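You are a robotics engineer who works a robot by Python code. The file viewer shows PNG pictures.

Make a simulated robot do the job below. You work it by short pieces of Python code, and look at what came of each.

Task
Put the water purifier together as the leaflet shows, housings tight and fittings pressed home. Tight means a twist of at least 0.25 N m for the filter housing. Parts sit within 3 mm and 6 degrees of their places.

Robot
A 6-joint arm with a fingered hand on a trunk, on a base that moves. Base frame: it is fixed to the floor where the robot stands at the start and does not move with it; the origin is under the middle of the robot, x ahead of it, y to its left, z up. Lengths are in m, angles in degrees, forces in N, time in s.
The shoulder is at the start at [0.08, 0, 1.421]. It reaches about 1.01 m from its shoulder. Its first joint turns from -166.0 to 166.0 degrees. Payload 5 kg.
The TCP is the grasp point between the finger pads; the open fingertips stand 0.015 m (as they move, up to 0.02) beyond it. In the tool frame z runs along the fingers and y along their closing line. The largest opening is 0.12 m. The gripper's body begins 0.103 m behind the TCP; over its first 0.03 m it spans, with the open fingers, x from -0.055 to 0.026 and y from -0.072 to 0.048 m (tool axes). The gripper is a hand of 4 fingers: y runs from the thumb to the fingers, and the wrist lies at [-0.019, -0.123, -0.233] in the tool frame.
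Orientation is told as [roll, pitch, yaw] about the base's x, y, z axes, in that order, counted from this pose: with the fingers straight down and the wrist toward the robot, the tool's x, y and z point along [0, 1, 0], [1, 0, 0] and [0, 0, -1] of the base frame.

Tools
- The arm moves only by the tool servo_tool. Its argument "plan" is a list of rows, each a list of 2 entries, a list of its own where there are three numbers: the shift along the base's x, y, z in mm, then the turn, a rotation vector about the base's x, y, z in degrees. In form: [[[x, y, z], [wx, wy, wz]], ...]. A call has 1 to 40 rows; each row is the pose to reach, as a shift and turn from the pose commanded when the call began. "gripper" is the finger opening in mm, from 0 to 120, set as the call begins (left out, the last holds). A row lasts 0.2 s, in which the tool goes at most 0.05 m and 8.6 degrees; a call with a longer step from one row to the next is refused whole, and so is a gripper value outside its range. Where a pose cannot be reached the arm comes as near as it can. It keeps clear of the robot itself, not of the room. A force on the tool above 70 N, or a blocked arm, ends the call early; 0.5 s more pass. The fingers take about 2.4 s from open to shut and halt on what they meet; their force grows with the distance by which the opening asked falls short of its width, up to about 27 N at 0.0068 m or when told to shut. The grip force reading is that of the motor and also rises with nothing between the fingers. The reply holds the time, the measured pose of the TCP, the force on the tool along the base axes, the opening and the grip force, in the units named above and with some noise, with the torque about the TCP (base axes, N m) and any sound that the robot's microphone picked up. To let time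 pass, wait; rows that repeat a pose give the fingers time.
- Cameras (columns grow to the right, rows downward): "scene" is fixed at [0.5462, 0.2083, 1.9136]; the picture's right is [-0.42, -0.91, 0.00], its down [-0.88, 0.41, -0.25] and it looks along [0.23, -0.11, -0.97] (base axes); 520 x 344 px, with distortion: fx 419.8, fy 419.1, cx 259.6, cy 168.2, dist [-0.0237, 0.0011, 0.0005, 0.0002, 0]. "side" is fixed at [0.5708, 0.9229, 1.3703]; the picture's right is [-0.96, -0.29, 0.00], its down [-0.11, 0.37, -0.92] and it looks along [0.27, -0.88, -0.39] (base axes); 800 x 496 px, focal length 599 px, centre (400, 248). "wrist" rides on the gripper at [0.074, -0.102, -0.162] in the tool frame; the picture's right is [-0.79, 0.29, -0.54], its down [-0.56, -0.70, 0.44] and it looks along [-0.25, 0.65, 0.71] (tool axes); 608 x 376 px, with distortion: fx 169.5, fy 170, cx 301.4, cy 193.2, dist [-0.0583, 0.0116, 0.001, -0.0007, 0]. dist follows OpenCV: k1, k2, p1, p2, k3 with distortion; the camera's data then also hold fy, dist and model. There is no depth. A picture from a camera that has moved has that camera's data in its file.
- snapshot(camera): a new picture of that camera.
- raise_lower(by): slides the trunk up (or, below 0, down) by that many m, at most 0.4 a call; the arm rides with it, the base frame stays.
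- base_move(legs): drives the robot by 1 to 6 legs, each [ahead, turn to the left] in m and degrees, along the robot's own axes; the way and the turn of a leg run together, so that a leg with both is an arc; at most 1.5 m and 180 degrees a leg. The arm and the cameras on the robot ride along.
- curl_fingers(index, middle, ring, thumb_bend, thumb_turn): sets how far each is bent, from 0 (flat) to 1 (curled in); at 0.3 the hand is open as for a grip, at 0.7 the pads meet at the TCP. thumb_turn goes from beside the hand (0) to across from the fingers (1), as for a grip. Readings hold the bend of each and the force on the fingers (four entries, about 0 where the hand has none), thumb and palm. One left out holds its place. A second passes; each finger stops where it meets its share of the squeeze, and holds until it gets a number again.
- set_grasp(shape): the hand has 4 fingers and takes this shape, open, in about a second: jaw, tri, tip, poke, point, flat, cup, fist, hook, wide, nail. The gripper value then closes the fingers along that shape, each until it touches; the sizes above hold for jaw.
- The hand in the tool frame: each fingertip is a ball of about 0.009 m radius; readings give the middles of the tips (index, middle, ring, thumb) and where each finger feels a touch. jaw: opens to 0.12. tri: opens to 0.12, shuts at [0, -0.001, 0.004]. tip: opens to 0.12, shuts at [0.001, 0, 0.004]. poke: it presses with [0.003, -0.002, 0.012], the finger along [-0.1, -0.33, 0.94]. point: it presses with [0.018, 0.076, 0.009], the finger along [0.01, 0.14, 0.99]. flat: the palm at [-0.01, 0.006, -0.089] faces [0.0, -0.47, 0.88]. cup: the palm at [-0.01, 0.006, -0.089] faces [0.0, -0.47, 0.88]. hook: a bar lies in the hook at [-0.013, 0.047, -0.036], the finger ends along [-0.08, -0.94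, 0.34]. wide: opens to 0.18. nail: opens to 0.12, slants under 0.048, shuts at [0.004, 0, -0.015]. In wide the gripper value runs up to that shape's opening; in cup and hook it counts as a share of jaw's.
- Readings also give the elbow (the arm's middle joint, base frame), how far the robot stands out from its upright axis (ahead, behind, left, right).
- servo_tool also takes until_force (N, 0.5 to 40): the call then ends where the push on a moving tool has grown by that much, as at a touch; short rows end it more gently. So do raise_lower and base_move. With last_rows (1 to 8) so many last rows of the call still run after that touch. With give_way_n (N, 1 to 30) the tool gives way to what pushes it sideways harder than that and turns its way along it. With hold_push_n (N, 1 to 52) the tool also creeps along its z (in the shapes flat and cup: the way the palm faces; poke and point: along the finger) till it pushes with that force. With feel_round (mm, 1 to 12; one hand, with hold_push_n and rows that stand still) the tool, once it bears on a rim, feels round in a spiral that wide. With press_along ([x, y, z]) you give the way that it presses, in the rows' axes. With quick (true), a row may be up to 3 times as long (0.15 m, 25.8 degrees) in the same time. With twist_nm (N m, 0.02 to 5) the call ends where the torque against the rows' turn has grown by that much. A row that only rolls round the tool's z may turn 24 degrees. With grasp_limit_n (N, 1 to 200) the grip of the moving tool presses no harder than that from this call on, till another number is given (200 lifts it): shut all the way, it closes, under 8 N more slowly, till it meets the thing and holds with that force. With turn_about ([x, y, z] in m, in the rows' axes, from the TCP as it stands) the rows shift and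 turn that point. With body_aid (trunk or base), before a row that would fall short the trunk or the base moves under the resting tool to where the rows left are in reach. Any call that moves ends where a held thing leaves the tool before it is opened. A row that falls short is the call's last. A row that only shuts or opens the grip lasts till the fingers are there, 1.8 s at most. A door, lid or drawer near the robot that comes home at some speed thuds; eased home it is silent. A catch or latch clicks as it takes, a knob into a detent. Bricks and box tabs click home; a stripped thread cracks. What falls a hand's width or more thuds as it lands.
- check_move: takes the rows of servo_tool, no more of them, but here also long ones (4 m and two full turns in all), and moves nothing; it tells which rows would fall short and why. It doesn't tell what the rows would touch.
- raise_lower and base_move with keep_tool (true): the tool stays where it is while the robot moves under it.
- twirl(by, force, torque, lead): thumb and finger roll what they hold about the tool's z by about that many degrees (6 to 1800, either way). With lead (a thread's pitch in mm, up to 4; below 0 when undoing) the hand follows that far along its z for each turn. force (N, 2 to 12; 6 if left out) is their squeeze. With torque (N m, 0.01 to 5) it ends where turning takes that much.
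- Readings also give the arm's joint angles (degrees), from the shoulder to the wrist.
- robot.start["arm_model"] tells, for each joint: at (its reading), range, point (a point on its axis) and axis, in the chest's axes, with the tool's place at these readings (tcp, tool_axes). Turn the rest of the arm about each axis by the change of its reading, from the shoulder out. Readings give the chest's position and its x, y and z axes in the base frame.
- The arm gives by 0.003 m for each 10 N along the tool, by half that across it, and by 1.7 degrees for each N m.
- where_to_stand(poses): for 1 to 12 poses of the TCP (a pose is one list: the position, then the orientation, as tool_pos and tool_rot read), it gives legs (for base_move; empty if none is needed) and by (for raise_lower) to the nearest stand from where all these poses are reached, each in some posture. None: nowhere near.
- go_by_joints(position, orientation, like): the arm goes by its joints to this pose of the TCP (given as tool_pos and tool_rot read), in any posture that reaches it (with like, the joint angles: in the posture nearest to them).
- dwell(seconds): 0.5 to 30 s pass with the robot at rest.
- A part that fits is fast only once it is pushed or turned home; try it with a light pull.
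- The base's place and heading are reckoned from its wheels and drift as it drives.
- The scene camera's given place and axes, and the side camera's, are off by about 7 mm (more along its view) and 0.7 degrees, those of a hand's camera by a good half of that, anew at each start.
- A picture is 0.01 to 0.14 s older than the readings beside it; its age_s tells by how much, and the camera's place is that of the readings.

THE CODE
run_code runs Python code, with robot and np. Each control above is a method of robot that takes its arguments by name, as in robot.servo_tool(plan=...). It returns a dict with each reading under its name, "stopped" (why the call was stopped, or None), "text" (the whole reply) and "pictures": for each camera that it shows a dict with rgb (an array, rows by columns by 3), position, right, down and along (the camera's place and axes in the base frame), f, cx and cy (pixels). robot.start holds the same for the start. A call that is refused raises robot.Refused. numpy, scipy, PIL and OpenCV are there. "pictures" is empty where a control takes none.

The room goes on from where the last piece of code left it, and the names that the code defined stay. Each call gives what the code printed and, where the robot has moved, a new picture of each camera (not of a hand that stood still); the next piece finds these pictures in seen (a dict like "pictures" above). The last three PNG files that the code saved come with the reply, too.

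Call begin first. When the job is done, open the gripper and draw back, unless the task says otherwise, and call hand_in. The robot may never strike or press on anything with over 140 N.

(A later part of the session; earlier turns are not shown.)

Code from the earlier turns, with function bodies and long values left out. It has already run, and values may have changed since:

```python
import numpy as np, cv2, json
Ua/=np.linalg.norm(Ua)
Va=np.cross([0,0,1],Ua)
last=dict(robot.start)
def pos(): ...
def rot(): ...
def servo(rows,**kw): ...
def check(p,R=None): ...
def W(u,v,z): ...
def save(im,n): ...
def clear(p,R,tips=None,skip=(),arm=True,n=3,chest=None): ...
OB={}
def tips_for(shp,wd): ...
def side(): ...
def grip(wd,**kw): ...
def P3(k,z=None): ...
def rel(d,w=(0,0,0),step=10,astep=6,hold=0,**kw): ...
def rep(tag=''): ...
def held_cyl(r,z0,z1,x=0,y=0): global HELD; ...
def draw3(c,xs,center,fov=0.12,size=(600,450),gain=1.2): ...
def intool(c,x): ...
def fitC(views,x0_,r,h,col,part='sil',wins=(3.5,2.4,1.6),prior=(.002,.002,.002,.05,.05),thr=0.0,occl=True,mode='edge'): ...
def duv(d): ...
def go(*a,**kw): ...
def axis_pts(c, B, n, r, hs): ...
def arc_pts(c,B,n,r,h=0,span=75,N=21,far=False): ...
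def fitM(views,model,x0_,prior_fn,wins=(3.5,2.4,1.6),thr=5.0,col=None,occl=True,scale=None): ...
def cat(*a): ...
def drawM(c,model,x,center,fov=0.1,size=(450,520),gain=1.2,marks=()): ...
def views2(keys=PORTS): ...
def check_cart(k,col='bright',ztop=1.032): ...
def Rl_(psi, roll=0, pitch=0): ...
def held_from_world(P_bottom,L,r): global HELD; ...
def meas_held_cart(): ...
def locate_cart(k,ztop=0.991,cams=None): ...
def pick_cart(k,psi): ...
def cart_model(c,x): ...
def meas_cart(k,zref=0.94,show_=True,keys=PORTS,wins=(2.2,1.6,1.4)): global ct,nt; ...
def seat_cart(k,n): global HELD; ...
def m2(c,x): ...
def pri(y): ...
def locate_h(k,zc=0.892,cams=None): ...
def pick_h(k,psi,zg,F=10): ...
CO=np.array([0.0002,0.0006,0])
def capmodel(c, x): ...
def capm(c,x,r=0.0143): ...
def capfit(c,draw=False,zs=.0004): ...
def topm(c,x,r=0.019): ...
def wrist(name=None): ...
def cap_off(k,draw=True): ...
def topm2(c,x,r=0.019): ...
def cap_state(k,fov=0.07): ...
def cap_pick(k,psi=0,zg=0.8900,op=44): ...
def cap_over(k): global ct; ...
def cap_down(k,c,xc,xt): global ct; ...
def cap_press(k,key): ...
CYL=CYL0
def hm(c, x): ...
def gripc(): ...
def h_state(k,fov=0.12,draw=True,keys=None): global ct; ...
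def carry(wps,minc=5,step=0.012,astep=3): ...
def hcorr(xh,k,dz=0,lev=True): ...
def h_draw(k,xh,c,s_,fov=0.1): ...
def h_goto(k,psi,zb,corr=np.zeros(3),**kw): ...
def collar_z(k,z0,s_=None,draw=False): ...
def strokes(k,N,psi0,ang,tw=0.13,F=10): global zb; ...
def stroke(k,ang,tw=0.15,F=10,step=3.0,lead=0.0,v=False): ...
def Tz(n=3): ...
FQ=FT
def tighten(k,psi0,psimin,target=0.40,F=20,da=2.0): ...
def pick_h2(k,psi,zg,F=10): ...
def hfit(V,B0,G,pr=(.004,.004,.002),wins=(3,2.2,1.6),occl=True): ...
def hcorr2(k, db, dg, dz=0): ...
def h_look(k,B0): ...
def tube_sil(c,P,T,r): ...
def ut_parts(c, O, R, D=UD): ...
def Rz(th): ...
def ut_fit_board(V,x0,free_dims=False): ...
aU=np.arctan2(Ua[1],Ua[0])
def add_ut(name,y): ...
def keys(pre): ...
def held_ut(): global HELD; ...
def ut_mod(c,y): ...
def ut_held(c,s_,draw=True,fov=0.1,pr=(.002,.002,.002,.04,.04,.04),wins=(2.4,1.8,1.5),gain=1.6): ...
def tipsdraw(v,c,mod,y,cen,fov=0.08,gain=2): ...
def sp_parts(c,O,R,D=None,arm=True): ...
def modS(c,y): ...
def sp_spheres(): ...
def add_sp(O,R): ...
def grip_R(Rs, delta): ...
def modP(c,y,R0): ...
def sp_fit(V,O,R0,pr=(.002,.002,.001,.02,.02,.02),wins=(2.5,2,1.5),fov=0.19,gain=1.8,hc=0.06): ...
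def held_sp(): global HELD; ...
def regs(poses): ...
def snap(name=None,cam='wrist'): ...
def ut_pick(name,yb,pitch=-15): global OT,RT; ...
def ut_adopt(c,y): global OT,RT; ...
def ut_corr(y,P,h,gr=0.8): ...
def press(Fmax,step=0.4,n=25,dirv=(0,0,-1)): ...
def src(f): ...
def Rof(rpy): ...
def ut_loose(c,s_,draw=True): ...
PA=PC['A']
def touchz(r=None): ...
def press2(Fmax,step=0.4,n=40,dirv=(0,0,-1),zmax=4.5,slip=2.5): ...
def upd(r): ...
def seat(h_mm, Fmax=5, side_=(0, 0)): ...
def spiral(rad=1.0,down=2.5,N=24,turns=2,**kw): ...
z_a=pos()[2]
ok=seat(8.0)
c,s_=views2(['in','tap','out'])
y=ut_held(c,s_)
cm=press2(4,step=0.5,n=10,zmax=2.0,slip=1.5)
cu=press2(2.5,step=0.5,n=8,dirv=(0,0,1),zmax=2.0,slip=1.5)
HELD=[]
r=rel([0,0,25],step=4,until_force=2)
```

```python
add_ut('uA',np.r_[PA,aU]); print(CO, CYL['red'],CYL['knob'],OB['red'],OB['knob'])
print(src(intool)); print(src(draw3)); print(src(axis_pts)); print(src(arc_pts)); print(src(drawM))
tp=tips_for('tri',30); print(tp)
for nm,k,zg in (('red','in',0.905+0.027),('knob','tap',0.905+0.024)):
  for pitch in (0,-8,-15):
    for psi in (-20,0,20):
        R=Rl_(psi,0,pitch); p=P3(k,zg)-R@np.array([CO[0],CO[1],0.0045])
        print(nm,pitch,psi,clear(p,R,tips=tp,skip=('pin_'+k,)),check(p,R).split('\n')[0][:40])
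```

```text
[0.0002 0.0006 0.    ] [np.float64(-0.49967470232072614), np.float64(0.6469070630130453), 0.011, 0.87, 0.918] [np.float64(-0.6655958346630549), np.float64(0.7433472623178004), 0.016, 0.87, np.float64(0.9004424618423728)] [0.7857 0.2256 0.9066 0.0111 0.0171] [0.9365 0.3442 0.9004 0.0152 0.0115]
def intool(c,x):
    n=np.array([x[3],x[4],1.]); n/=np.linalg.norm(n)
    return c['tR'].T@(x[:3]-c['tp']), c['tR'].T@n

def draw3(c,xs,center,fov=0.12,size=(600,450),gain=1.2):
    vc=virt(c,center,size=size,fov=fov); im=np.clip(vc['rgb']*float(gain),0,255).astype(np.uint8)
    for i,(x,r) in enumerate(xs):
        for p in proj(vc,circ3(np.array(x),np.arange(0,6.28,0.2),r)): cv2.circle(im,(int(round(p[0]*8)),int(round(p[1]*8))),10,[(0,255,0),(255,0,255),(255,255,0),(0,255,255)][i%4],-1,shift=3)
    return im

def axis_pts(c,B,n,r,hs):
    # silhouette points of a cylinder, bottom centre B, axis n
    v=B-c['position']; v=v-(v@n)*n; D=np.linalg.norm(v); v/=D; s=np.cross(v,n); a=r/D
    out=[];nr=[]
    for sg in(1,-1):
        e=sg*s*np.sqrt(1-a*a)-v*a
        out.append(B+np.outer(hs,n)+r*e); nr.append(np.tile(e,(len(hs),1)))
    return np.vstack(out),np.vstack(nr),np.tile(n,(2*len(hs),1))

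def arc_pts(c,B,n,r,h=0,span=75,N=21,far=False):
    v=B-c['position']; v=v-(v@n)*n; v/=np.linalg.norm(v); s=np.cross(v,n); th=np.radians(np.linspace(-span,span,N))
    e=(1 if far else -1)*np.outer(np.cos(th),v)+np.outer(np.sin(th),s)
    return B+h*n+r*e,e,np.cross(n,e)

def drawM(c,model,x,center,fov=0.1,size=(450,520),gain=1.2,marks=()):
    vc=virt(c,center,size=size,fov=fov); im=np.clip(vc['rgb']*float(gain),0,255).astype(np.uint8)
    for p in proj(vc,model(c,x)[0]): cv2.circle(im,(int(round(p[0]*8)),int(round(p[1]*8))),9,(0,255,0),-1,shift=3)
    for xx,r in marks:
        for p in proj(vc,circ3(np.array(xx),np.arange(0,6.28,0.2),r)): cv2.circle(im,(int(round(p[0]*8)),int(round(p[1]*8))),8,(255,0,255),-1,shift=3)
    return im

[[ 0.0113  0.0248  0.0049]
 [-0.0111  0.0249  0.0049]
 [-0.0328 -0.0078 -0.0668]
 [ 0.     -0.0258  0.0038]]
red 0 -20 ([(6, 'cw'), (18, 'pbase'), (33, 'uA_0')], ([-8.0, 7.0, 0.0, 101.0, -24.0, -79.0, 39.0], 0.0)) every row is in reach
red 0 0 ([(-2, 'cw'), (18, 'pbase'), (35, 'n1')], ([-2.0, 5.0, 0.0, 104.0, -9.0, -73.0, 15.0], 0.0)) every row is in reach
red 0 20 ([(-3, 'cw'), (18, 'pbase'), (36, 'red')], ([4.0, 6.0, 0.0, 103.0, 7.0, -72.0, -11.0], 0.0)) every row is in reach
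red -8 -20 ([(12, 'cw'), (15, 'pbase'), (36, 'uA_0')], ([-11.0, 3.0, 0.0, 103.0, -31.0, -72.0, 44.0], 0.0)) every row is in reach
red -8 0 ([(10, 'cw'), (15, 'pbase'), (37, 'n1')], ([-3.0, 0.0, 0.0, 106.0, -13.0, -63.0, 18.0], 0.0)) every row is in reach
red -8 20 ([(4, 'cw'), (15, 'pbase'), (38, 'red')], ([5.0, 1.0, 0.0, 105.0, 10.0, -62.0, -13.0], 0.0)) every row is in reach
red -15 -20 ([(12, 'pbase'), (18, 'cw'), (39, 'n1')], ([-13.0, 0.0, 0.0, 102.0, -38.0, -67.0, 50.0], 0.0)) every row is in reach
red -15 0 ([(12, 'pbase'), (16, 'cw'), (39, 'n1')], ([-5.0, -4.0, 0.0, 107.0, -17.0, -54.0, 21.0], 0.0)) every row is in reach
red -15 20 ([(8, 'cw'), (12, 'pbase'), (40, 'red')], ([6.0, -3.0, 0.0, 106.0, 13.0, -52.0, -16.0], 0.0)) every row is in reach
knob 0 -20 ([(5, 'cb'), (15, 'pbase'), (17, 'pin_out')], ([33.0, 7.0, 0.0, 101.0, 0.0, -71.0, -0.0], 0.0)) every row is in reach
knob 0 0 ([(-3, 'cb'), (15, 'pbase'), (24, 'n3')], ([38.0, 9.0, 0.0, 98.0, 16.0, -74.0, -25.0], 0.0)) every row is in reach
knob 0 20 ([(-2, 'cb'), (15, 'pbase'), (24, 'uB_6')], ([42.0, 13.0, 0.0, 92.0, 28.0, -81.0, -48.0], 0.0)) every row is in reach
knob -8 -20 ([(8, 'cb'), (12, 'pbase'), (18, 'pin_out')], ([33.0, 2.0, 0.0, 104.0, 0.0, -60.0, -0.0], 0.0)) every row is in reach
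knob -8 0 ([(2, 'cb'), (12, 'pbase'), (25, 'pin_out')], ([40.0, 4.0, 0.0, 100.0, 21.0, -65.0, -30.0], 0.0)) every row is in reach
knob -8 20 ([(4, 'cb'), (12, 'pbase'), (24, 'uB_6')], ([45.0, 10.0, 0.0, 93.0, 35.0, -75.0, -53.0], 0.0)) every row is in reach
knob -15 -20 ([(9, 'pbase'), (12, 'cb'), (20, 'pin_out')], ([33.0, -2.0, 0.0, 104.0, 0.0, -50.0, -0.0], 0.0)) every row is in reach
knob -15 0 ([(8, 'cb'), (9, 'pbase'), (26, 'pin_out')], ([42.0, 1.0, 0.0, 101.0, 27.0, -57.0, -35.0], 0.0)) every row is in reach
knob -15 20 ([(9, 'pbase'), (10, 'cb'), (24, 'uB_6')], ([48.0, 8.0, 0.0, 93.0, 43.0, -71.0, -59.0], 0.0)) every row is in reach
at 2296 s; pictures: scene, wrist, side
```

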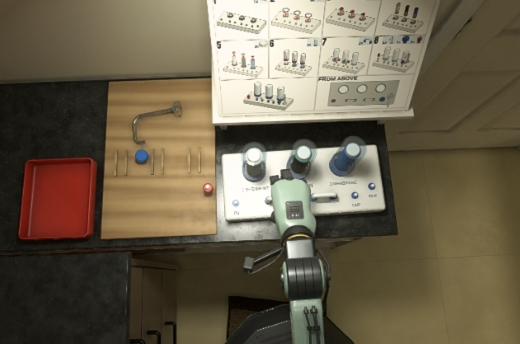

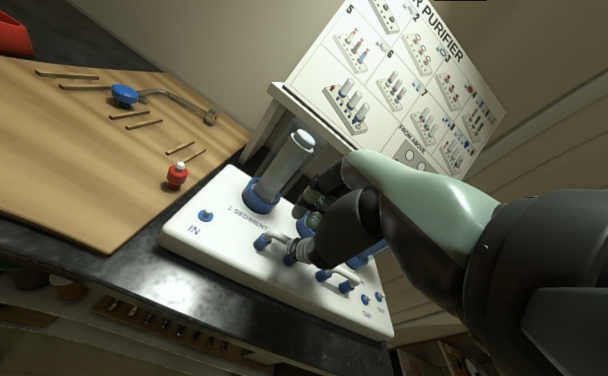

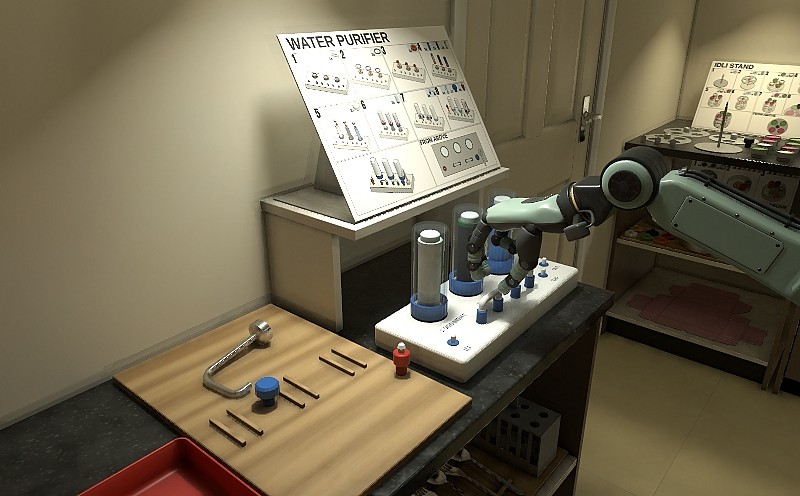

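```python
for nm,k,zg,op in (('red','in',0.905+0.027,30),('knob','tap',0.905+0.024,40)):
  tp=tips_for('tri',op)
  for pitch in (0,-4):
    for psi in (-60,-50,-40,-30,-20):
        R=Rl_(psi,0,pitch); p=P3(k,zg)-R@np.array([CO[0],CO[1],0.0045])
        print(nm,pitch,psi,clear(p,R,tips=tp,skip=('pin_'+k,)),clear(p+[0,0,0.03],R,tips=tp,skip=('pin_'+k,),n=1)[0],check(p,R).split('\n')[0][:40])
tp=tips_for('tri',36)
for psi in (-40,-20,0,20):
    R=Rl_(psi,0,0); p=P3('red',0.898)-R@np.array([CO[0],CO[1],0.0045]); print('pick red',psi,clear(p,R,tips=tp,skip=('red',)),check(p,R).split('\n')[0][:40])
tp=tips_for('tri',44)
for psi in (-40,-20,0,20):
    R=Rl_(psi,0,0); p=P3('knob',0.895)-R@np.array([CO[0],CO[1],0.0045]); print('pick knob',psi,clear(p,R,tips=tp,skip=('knob',)),check(p,R).split('\n')[0][:40])
```

```text
red 0 -60 ([(10, 'cw'), (18, 'pbase'), (26, 'uA_0')], ([-14.0, 17.0, 0.0, 88.0, -38.0, -100.0, 79.0], 0.0)) [(10, 'cw')] every row is in reach
red 0 -50 ([(7, 'cw'), (18, 'pbase'), (26, 'uA_0')], ([-13.0, 14.0, 0.0, 92.0, -36.0, -95.0, 69.0], 0.0)) [(7, 'cw')] every row is in reach
red 0 -40 ([(7, 'cw'), (18, 'pbase'), (26, 'uA_0')], ([-12.0, 11.0, 0.0, 96.0, -33.0, -89.0, 60.0], 0.0)) [(7, 'cw')] every row is in reach
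red 0 -30 ([(9, 'cw'), (18, 'pbase'), (28, 'uA_0')], ([-10.0, 9.0, 0.0, 99.0, -29.0, -84.0, 50.0], 0.0)) [(9, 'cw')] every row is in reach
red 0 -20 ([(6, 'cw'), (18, 'pbase'), (33, 'uA_0')], ([-8.0, 7.0, 0.0, 101.0, -24.0, -79.0, 39.0], 0.0)) [(6, 'cw')] every row is in reach
red -4 -60 ([(12, 'cw'), (17, 'pbase'), (28, 'uA_0')], ([-16.0, 16.0, 0.0, 87.0, -42.0, -99.0, 80.0], 0.0)) [(12, 'cw')] every row is in reach
red -4 -50 ([(10, 'cw'), (17, 'pbase'), (30, 'uA_0')], ([-15.0, 13.0, 0.0, 92.0, -40.0, -93.0, 71.0], 0.0)) [(10, 'cw')] every row is in reach
red -4 -40 ([(10, 'cw'), (17, 'pbase'), (29, 'uA_0')], ([-14.0, 10.0, 0.0, 96.0, -37.0, -87.0, 62.0], 0.0)) [(10, 'cw')] every row is in reach
red -4 -30 ([(12, 'cw'), (17, 'pbase'), (31, 'uA_0')], ([-12.0, 7.0, 0.0, 99.0, -33.0, -81.0, 52.0], 0.0)) [(12, 'cw')] every row is in reach
red -4 -20 ([(9, 'cw'), (17, 'pbase'), (34, 'uA_0')], ([-9.0, 5.0, 0.0, 102.0, -27.0, -76.0, 41.0], 0.0)) [(9, 'cw')] every row is in reach
knob 0 -60 ([(11, 'uB_6'), (12, 'pin_out'), (15, 'pbase')], ([22.0, 10.0, 0.0, 97.0, -28.0, -82.0, 48.0], 0.0)) [(19, 'uB_6')] every row is in reach
knob 0 -50 ([(10, 'pin_out'), (15, 'pbase'), (17, 'uB_6')], ([25.0, 8.0, 0.0, 99.0, -22.0, -78.0, 37.0], 0.0)) [(24, 'uB_6')] every row is in reach
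knob 0 -40 ([(10, 'pin_out'), (15, 'pbase'), (18, 'cb')], ([27.0, 7.0, 0.0, 101.0, -16.0, -74.0, 25.0], 0.0)) [(18, 'cb')] every row is in reach
knob 0 -30 ([(11, 'cb'), (12, 'pin_out'), (15, 'pbase')], ([30.0, 7.0, 0.0, 101.0, -8.0, -72.0, 13.0], 0.0)) [(11, 'cb')] every row is in reach
knob 0 -20 ([(3, 'cb'), (15, 'pbase'), (15, 'pin_out')], ([33.0, 7.0, 0.0, 101.0, 0.0, -71.0, -0.0], 0.0)) [(3, 'cb')] every row is in reach
knob -4 -60 ([(10, 'uB_6'), (14, 'pbase'), (14, 'pin_out')], ([21.0, 8.0, 0.0, 97.0, -32.0, -80.0, 51.0], 0.0)) [(18, 'uB_6')] every row is in reach
knob -4 -50 ([(12, 'pin_out'), (14, 'pbase'), (17, 'uB_6')], ([23.0, 6.0, 0.0, 100.0, -26.0, -74.0, 40.0], 0.0)) [(23, 'uB_6')] every row is in reach
knob -4 -40 ([(12, 'pin_out'), (14, 'pbase'), (19, 'cb')], ([26.0, 5.0, 0.0, 102.0, -18.0, -70.0, 27.0], 0.0)) [(19, 'cb')] every row is in reach
knob -4 -30 ([(12, 'cb'), (13, 'pin_out'), (14, 'pbase')], ([30.0, 4.0, 0.0, 103.0, -9.0, -67.0, 14.0], 0.0)) [(12, 'cb')] every row is in reach
knob -4 -20 ([(5, 'cb'), (14, 'pbase'), (16, 'pin_out')], ([33.0, 4.0, 0.0, 103.0, 0.0, -66.0, -0.0], 0.0)) [(5, 'cb')] every row is in reach
pick red -40 ([(1, 'pbase'), (19, 'board'), (25, 'cw')], ([-17.0, 21.0, 0.0, 76.0, -35.0, -84.0, 69.0], 0.0)) every row is in reach
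pick red -20 ([(8, 'pbase'), (19, 'board'), (25, 'cw')], ([-13.0, 16.0, 0.0, 84.0, -27.0, -74.0, 48.0], 0.0)) every row is in reach
pick red 0 ([(19, 'board'), (19, 'pbase'), (25, 'railf')], ([-9.0, 13.0, 0.0, 87.0, -14.0, -66.0, 23.0], 0.0)) every row is in reach
pick red 20 ([(18, 'pbase'), (19, 'board'), (27, 'counter')], ([-3.0, 13.0, 0.0, 87.0, 2.0, -64.0, -4.0], 0.0)) every row is in reach
pick knob -40 ([(9, 'sp_a27'), (12, 'railc'), (14, 'sp_a28')], ([-24.0, 55.0, 0.0, 12.0, -41.0, -56.0, 95.0], 0.153)) would fall short: row 8 (row 8: the arm 
pick knob -20 ([(5, 'sp_a27'), (8, 'sp_a28'), (11, 'railc')], ([-23.0, 55.0, 0.0, 12.0, -39.0, -51.0, 77.0], 0.012)) would fall short: row 8 (row 8: the arm 
pick knob 0 ([(7, 'sp_a28'), (9, 'sp_a27'), (11, 'sp_a26')], ([-19.0, 43.0, 0.0, 38.0, -25.0, -51.0, 43.0], 0.0)) every row is in reach
pick knob 20 ([(6, 'sp_a27'), (8, 'sp_a28'), (13, 'sp_a26')], ([-16.0, 40.0, 0.0, 43.0, -7.0, -46.0, 12.0], 0.0)) every row is in reach
at 2296 s; pictures: scene, wrist, side
```

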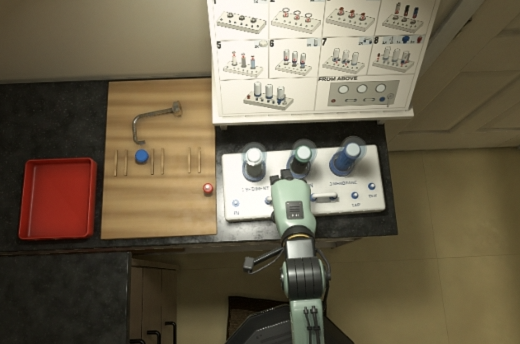

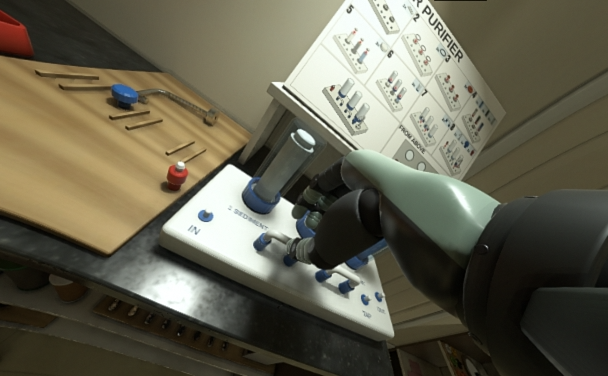

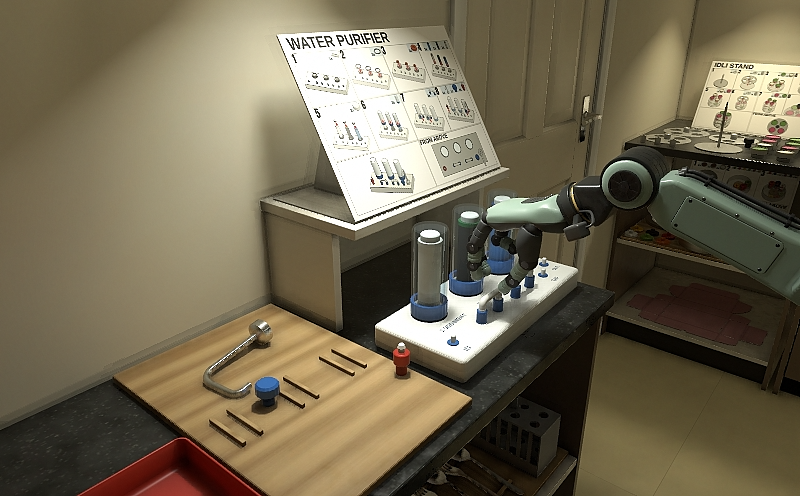

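```python
GC=np.array([0.0002,0.0006,0.0045])
Rr_=Rl_(8,0,-8)
go(W(-0.335,0.585,1.01),rot(),step=0.01)
go(W(-0.48,0.60,1.01),Rr_,step=0.015,astep=3,gripper=40)
pR=P3('red',0.898)-Rr_@GC
go(pR+[0,0,0.05],Rr_,step=0.008,hold=2)
def two():
    c=wrist(); s_=side(); s_['tp'],s_['tR']=c['tp'],c['tR']; return c,s_
c,s_=two()
def nax(y): n=np.array([y[3],y[4],1.]); return n/np.linalg.norm(n)
RD=dict(rs=0.007,h1=0.018,rb=0.011,h2=0.036)
def red_parts(c,y,D):
    n=nax(y); B=y[:3]
    return cat(axis_pts(c,B,n,D['rs'],np.linspace(0.002,D['h1']-0.009,5)),arc_pts(c,B,n,D['rs'],0,span=65,N=9),axis_pts(c,B,n,D['rb'],np.linspace(D['h1']+0.002,D['h2']-0.002,7)))
red_mod=lambda c,y: red_parts(c,y,RD)
y0=np.r_[P3('red',0.871),0,0]
save(np.hstack([drawM(v,red_mod,y0,y0[:3]+[0,0,0.025],fov=0.08,size=(600,600),gain=1.8) for v in (c,s_)]),'a.png')
```

```text
go [-0.334  0.585  1.01 ] psi -1.7 err [-0.6 -0.8 -0.4] clr (18, 'uA_2') stop None
go [-0.482  0.599  1.007] psi 7.8 err [-0.2  1.9 -2.7] clr (16, 'cw') stop None
go [-0.498  0.646  0.953] psi 7.8 err [-0.3 -1.2  0.3] clr (24, 'red') stop None
at 2302 s; pictures: scene, wrist, side, a.png
```

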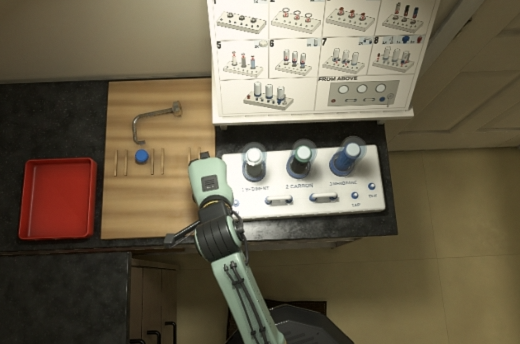

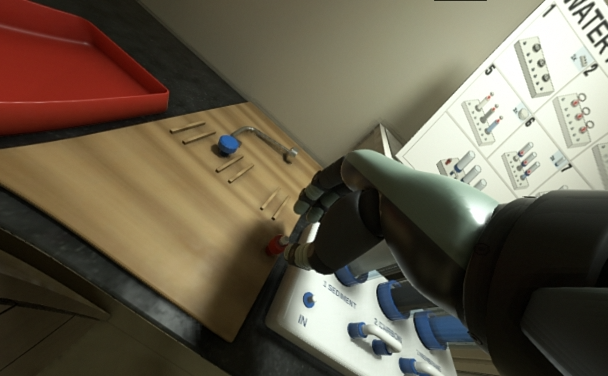

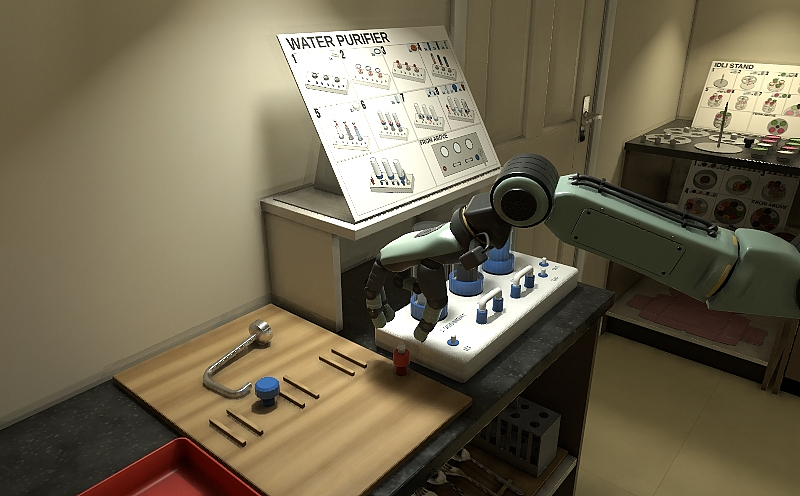

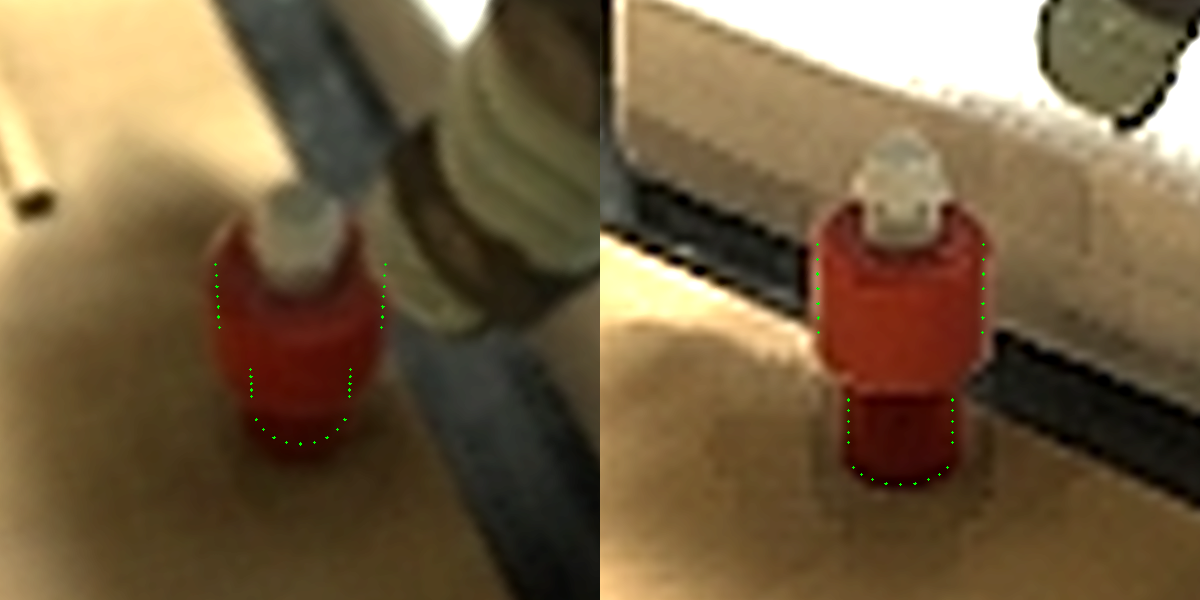

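```python
RD.update(rs=0.008,rb=0.012)
def fit_up(V,mod,y0,pr=(.003,.003,.0007,.002,.002),wins=(2.6,2,1.5),thr=3.0):
    y0=np.array(y0,float); y,e,n=fitM(V,mod,y0,lambda y:(y-y0)/np.array(pr),wins=wins,thr=thr,scale=[.001,.001,.001,.03,.03])
    print(' part',duv(y[:3]),'tilt UV',np.round(np.degrees([np.r_[y[3:5],0]@Ua,np.r_[y[3:5],0]@Va]),1),e,n); return y
def show(V,mod,y,h=0.02,fov=0.09,gain=1.8,name='a.png'):
    save(np.hstack([drawM(v,mod,y,y[:3]+[0,0,h],fov=fov,size=(600,560),gain=gain) for v in V]),name)
yr=fit_up([c,s_],red_mod,y0)
d=yr[:3]+[0,0,0.027]-c['tp']-c['tR']@GC; print(duv(d))
r=rel((d+[0,0,0.012])*1000,step=4,until_force=2,hold=2); print(r['stopped'])
c,s_=two(); yr=fit_up([c,s_],red_mod,yr); d=yr[:3]+[0,0,0.027]-c['tp']-c['tR']@GC; print(duv(d))
r=rel(d*1000,step=2,until_force=2,hold=2,gripper=34); print(r['stopped'])
c,s_=two(); yr=fit_up([c,s_],red_mod,yr); d=yr[:3]+[0,0,0.027]-c['tp']-c['tR']@GC; print(duv(d)); print(last['fingertips'],gripc())
show([c,s_],red_mod,yr)
```

```text
part [-500.4  646.3  871.1] tilt UV [0. 0.] 0.31 [28, 33]
[ -1.9  -1.  -50.6]
None
 part [-500.6  646.1  871. ] tilt UV [-0.  0.] 0.3 [21, 33]
[  0.7   0.1 -13.7]
None
 part [-501.4  645.3  871.9] tilt UV [-0.  0.] 0.38 [19, 33]
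[-1.2 -1.6  2. ]
[[0.0111, 0.0267, 0.0049], [-0.0112, 0.0261, 0.0049], [-0.0335, -0.0079, -0.0648], [0.0, -0.0271, 0.0038]] [0.0006 0.0008 0.0045]
at 2307 s; pictures: scene, wrist, side, a.png
```

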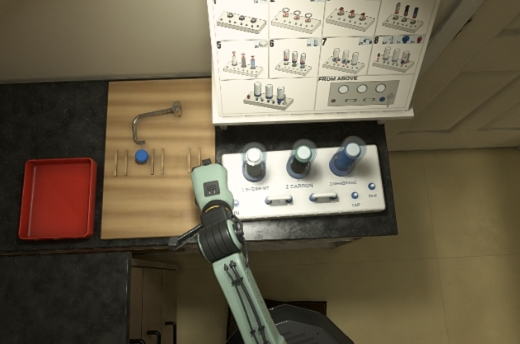

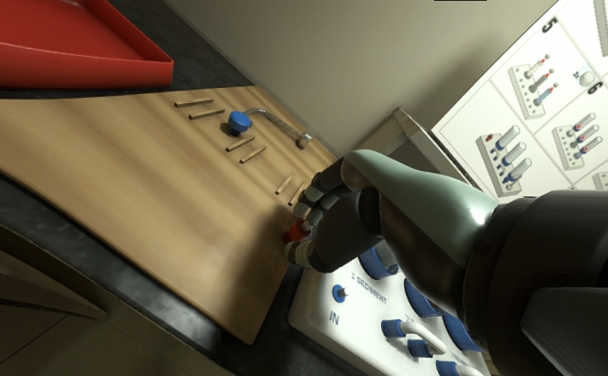

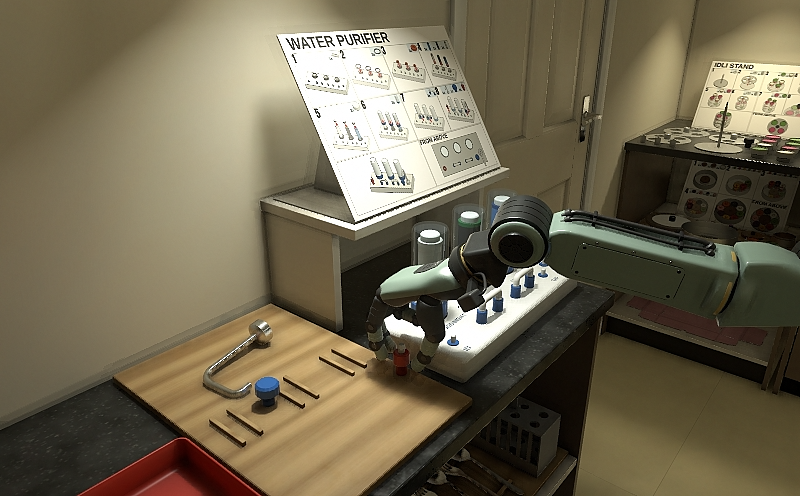

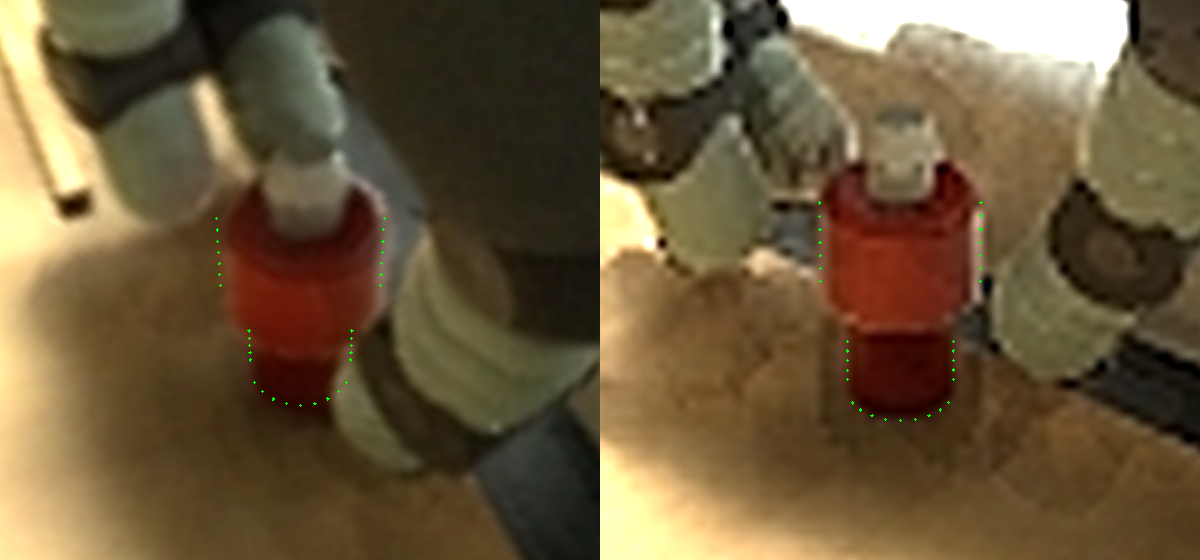

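```python
RD.update(rb=0.0113)
rel(np.array([0,0,1.5])-0.7*Va,step=0.7,hold=1)
grip(28); grip(5,grasp_limit_n=3); rep(); grip(5,grasp_limit_n=9); rep()
c,s_=two(); yr=fit_up([c,s_],red_mod,np.r_[yr[:2],0.871,0,0],pr=(.002,.002,.001,.05,.05)); show([c,s_],red_mod,yr)
print(intool(c,yr),gripc())
```

```text
uvz [-0.5, 0.645, 0.904] psi 7.8 rp [-0.1, -8.2] F [-0.15, 0.22, -0.07] T [0.01, -0.02, -0.02] w 0.0145 g 2.9 ff [2.2, 1.8, 0.0, 0.0, 4.0, 0.0] ['touch: [[0.0079, 0.0098, 0.0042], [-0.0067, 0.0102, 0.0038], -, [0.0008, -0.0124, 0.0051]]']
 uvz [-0.5, 0.645, 0.904] psi 7.8 rp [-0.1, -8.2] F [0.12, 0.04, 0.36] T [0.0, -0.01, -0.02] w 0.0134 g 9.3 ff [4.9, 3.6, 0.0, 0.1, 9.3, 0.1] ['touch: [[0.0083, 0.0103, 0.0042], [-0.0077, 0.0106, 0.0038], -, [0.0013, -0.0109, 0.0042]]']
 part [-501.4  645.   872.5] tilt UV [-0.2 -0.5] 0.13 [15, 20]
(array([ 0.0011, -0.0035,  0.031 ]), array([ 0.0026,  0.1343, -0.9909])) [0.0004 0.0009 0.0046]
at 2310 s; pictures: scene, wrist, side, a.png
```

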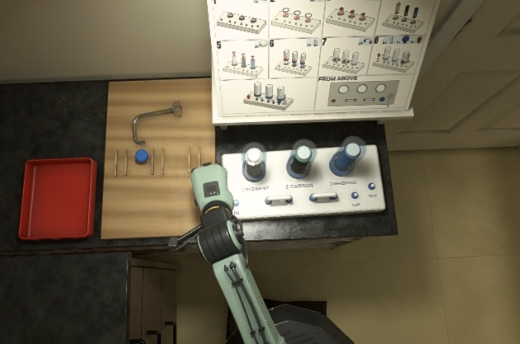

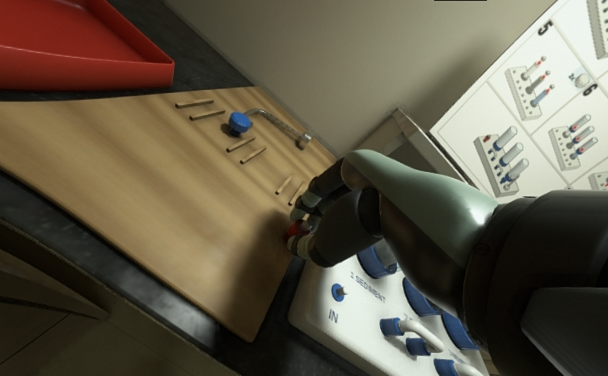

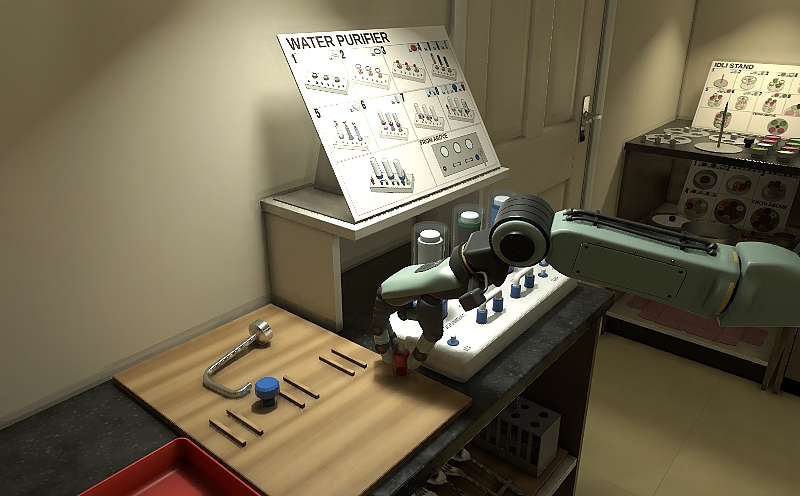

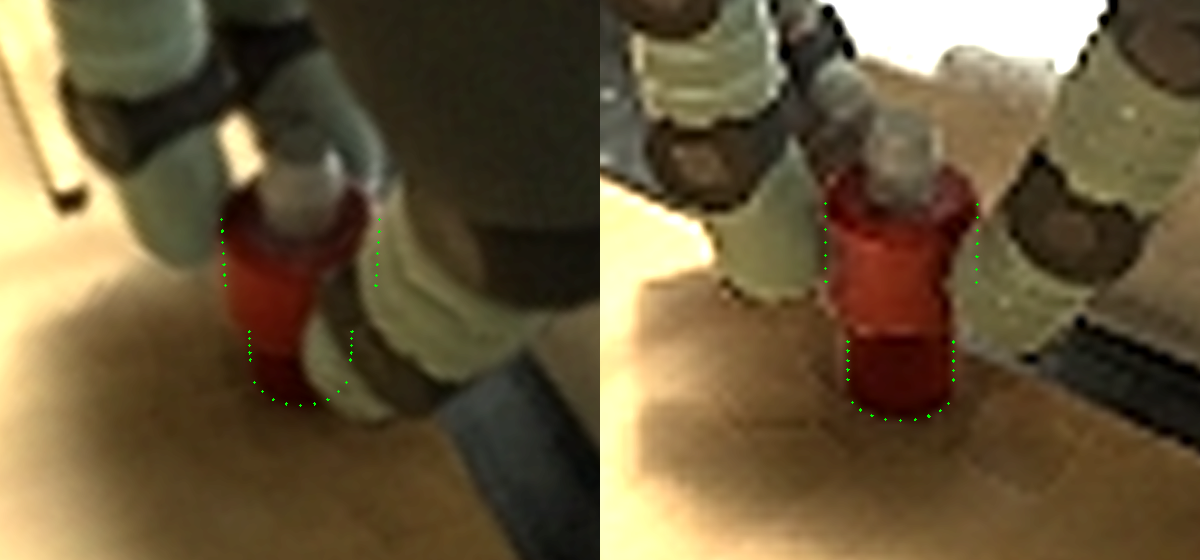

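```python
BT,NT=intool(c,np.r_[yr[:2],0.8713,0,0])
def held_part(r,h):
    global HELD
    HELD=[(*(BT+NT*z),r) for z in np.linspace(r,h,4)]
held_part(0.008,0.03); del CYL['red']
def part_held(c,s_,mod,pr=(.002,.002,.0015,.03,.03),h=0.012,gain=1.3,thr=4.0,draw=True):
    O=c['tp']+c['tR']@BT; n=c['tR']@NT; y0=np.r_[O,n[:2]/n[2]]
    y=fit_up([c,s_],mod,y0,pr=pr,wins=(2.4,1.8,1.5),thr=thr); print('  moved',duv(y[:3]-O))
    if draw: show([c,s_],mod,y,h=h,gain=gain)
    return y
r=rel([0,0,30],step=4); print(r['stopped'],r['width'],r['finger forces'])
Rw=Rl_(-6,0,-8.1); PI=P3('in',0.905); ph=PI+[0,0,0.028]-Rw@BT
carry([(pos()+[0,0,0.05],rot()),(W(-0.46,0.60,0.99),Rw),(ph+[0,0,0.015],Rw),(ph,Rw)],step=0.008)
upd(robot.dwell(seconds=0.5))
KI=['in','tap','out']
c,s_=views2(KI); y=part_held(c,s_,red_mod); print('err',duv(y[:3]-PI))
```

```text
None 0.0134 [4.9, 3.8, 0.1, 0.0, 9.4, 0.0]
[-0.5    0.643  0.985] 0.0128 [5.9, 4.0, 0.0, 0.1, 9.3, 0.0] []
[-0.46   0.601  0.988] 0.0128 [6.7, 3.9, 0.0, 0.0, 9.3, 0.0] []
[-0.432  0.602  0.98 ] 0.0128 [6.7, 3.9, 0.0, 0.1, 9.4, 0.0] []
[-0.432  0.602  0.967] 0.0124 [6.8, 3.8, 0.0, 0.0, 9.2, 0.0] []
  loc [-0.83  0.    1.01] [-0.01  0.   -0.  ] ['in', 'tap', 'out'] 0.2
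 part [-430.8  603.1  934.9] tilt UV [-0.8  0.6] 0.1 [12, 18]
  moved [ 1.4  0.6 -0.3]
err [ 1.4  0.1 29.9]
at 2319 s; pictures: scene, wrist, side, a.png
```

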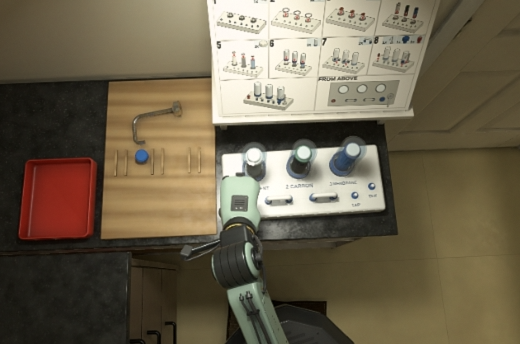

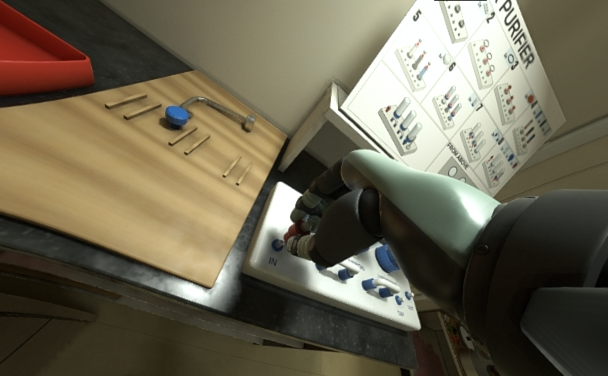

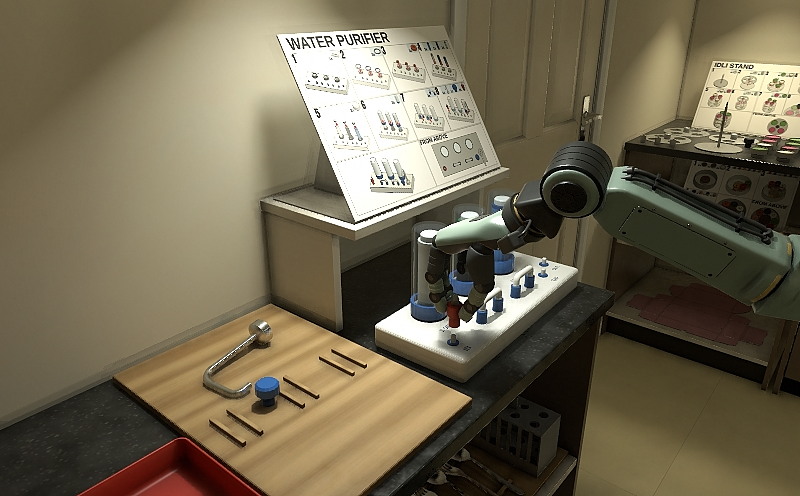

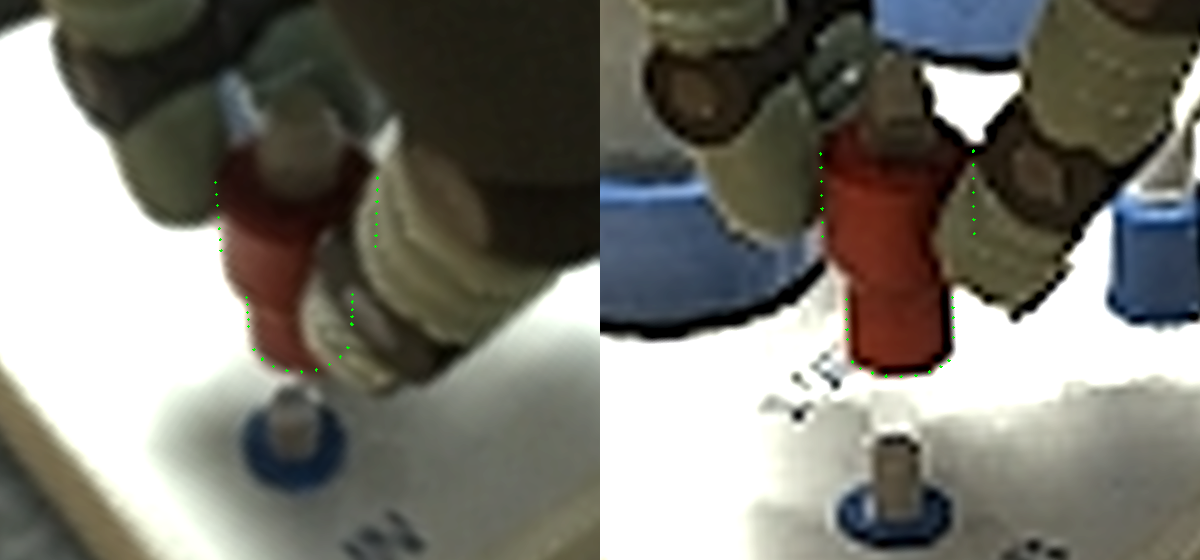

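```python
def adopt_part(c,y):
    global BT,NT
    BT,NT=intool(c,y)
adopt_part(c,y)
r=rel((PI+[0,0,0.0155]-y[:3])*1000,step=2,hold=3,until_force=2.5); print(r['stopped'])
for it in range(3):
    c,s_=views2(KI); y=part_held(c,s_,red_mod); e=duv(y[:3]-PI); print('err',e)
    if np.hypot(e[0],e[1])<0.6 or it==2: break
    rel(-(e[0]*Ua+e[1]*Va)*0.7,step=0.4,hold=3)
```

```text
None
  loc [0.16 0.59 1.58] [ 0.   -0.   -0.02] ['in', 'tap', 'out'] 0.19
 part [-431.4  602.2  919.9] tilt UV [-1.1  0.9] 0.1 [11, 18]
  moved [-0.4 -0.4 -0.2]
err [ 0.7 -0.9 14.9]
  loc [ 0.05 -0.04  0.37] [ 0.01 -0.   -0.02] ['in', 'tap', 'out'] 0.19
 part [-430.8  603.9  919.4] tilt UV [-1.1  0.9] 0.09 [11, 18]
  moved [-0.3  0.2 -0.5]
err [ 1.3  0.8 14.4]
  loc [-0.37 -0.23 -0.15] [-0.   -0.    0.01] ['in', 'tap', 'out'] 0.18
 part [-431.9  603.2  918.9] tilt UV [-0.5  0.5] 0.13 [12, 18]
  moved [-0.2  0.5 -0.5]
err [ 0.2  0.2 13.9]
at 2324 s; pictures: scene, wrist, side, a.png
```

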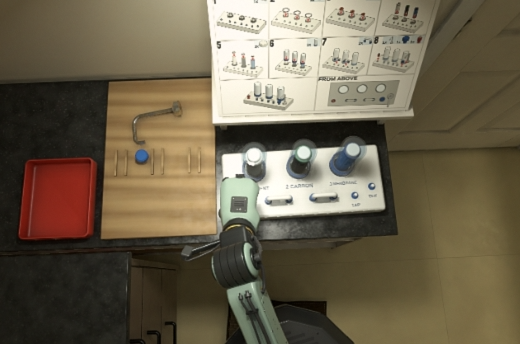

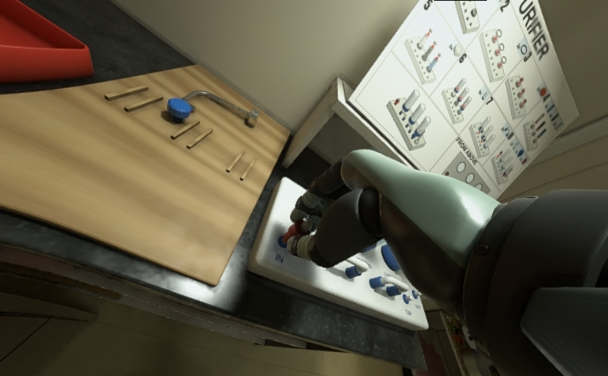

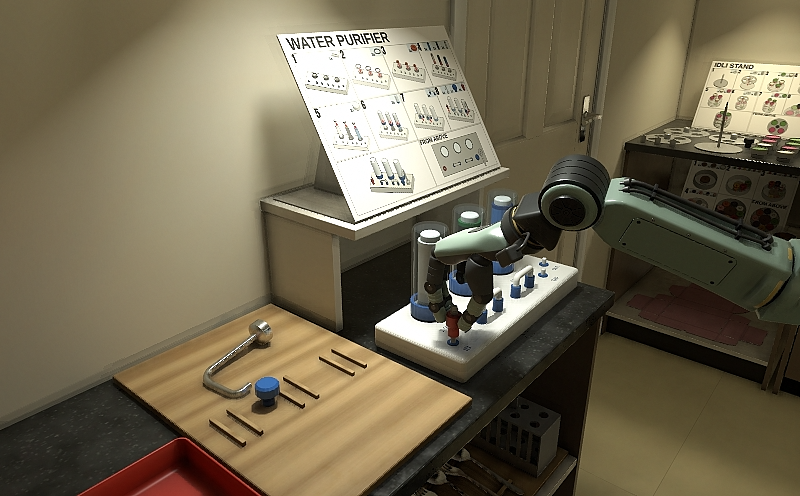

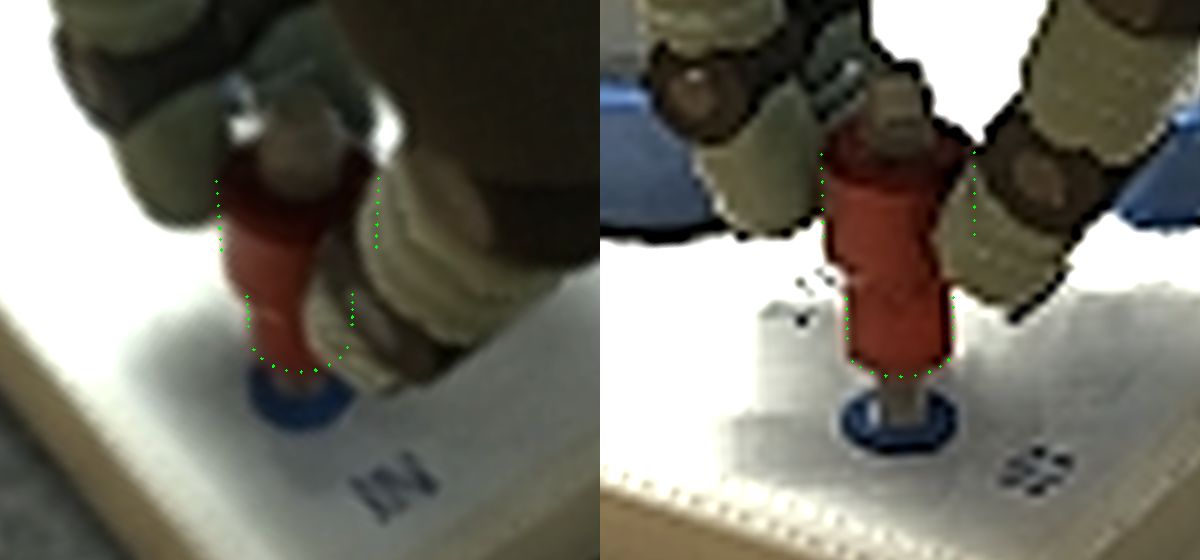

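```python
zt=pos()[2]-0.0142
ok=seat(14.2); print(ok); FQ(); print('height',(pos()[2]-zt)*1000)
c,s_=views2(['tap','out']); y=part_held(c,s_,red_mod); print('err',duv(y[:3]-PI))
```

```text
None [0.5, 0.5, 0.1] height now 2.0
0 2.0 [-0.01, 0.27, 0.92] [5.1, 4.8, 4.9]
1 2.0 [0.3, 0.06, 0.84] [5.4, 5.1, 5.4]
2 1.3 [-0.07, -0.45, 2.5] [5.7, 5.0, 4.4]
3 1.3 [0.1, -0.57, 2.91] [4.3, 4.8, 5.6]
   >>> heard: snap 2331.2
4 1.1 [0.0, -1.02, 4.28] [4.7, 3.9, 5.4]
True
F uvz [1.21 0.31 3.85] T [-0.07  0.04  0.03] pos [-80.3  -1.5  33.2] psi -5.8 [-0.2, -7.8] ff [7.0, 4.4, 0.0, 0.0, 9.6] []
height 1.0999999999999899
  loc [0.25 0.15 1.32] [-0.01  0.    0.  ] ['tap', 'out'] 0.21
 part [-433.3  602.2  905.7] tilt UV [ 0.3 -0.4] 0.11 [15, 20]
  moved [-0.4 -1.1 -1.5]
err [-1.2 -0.8  0.7]
at 2332 s; pictures: scene, wrist, side, a.png
```

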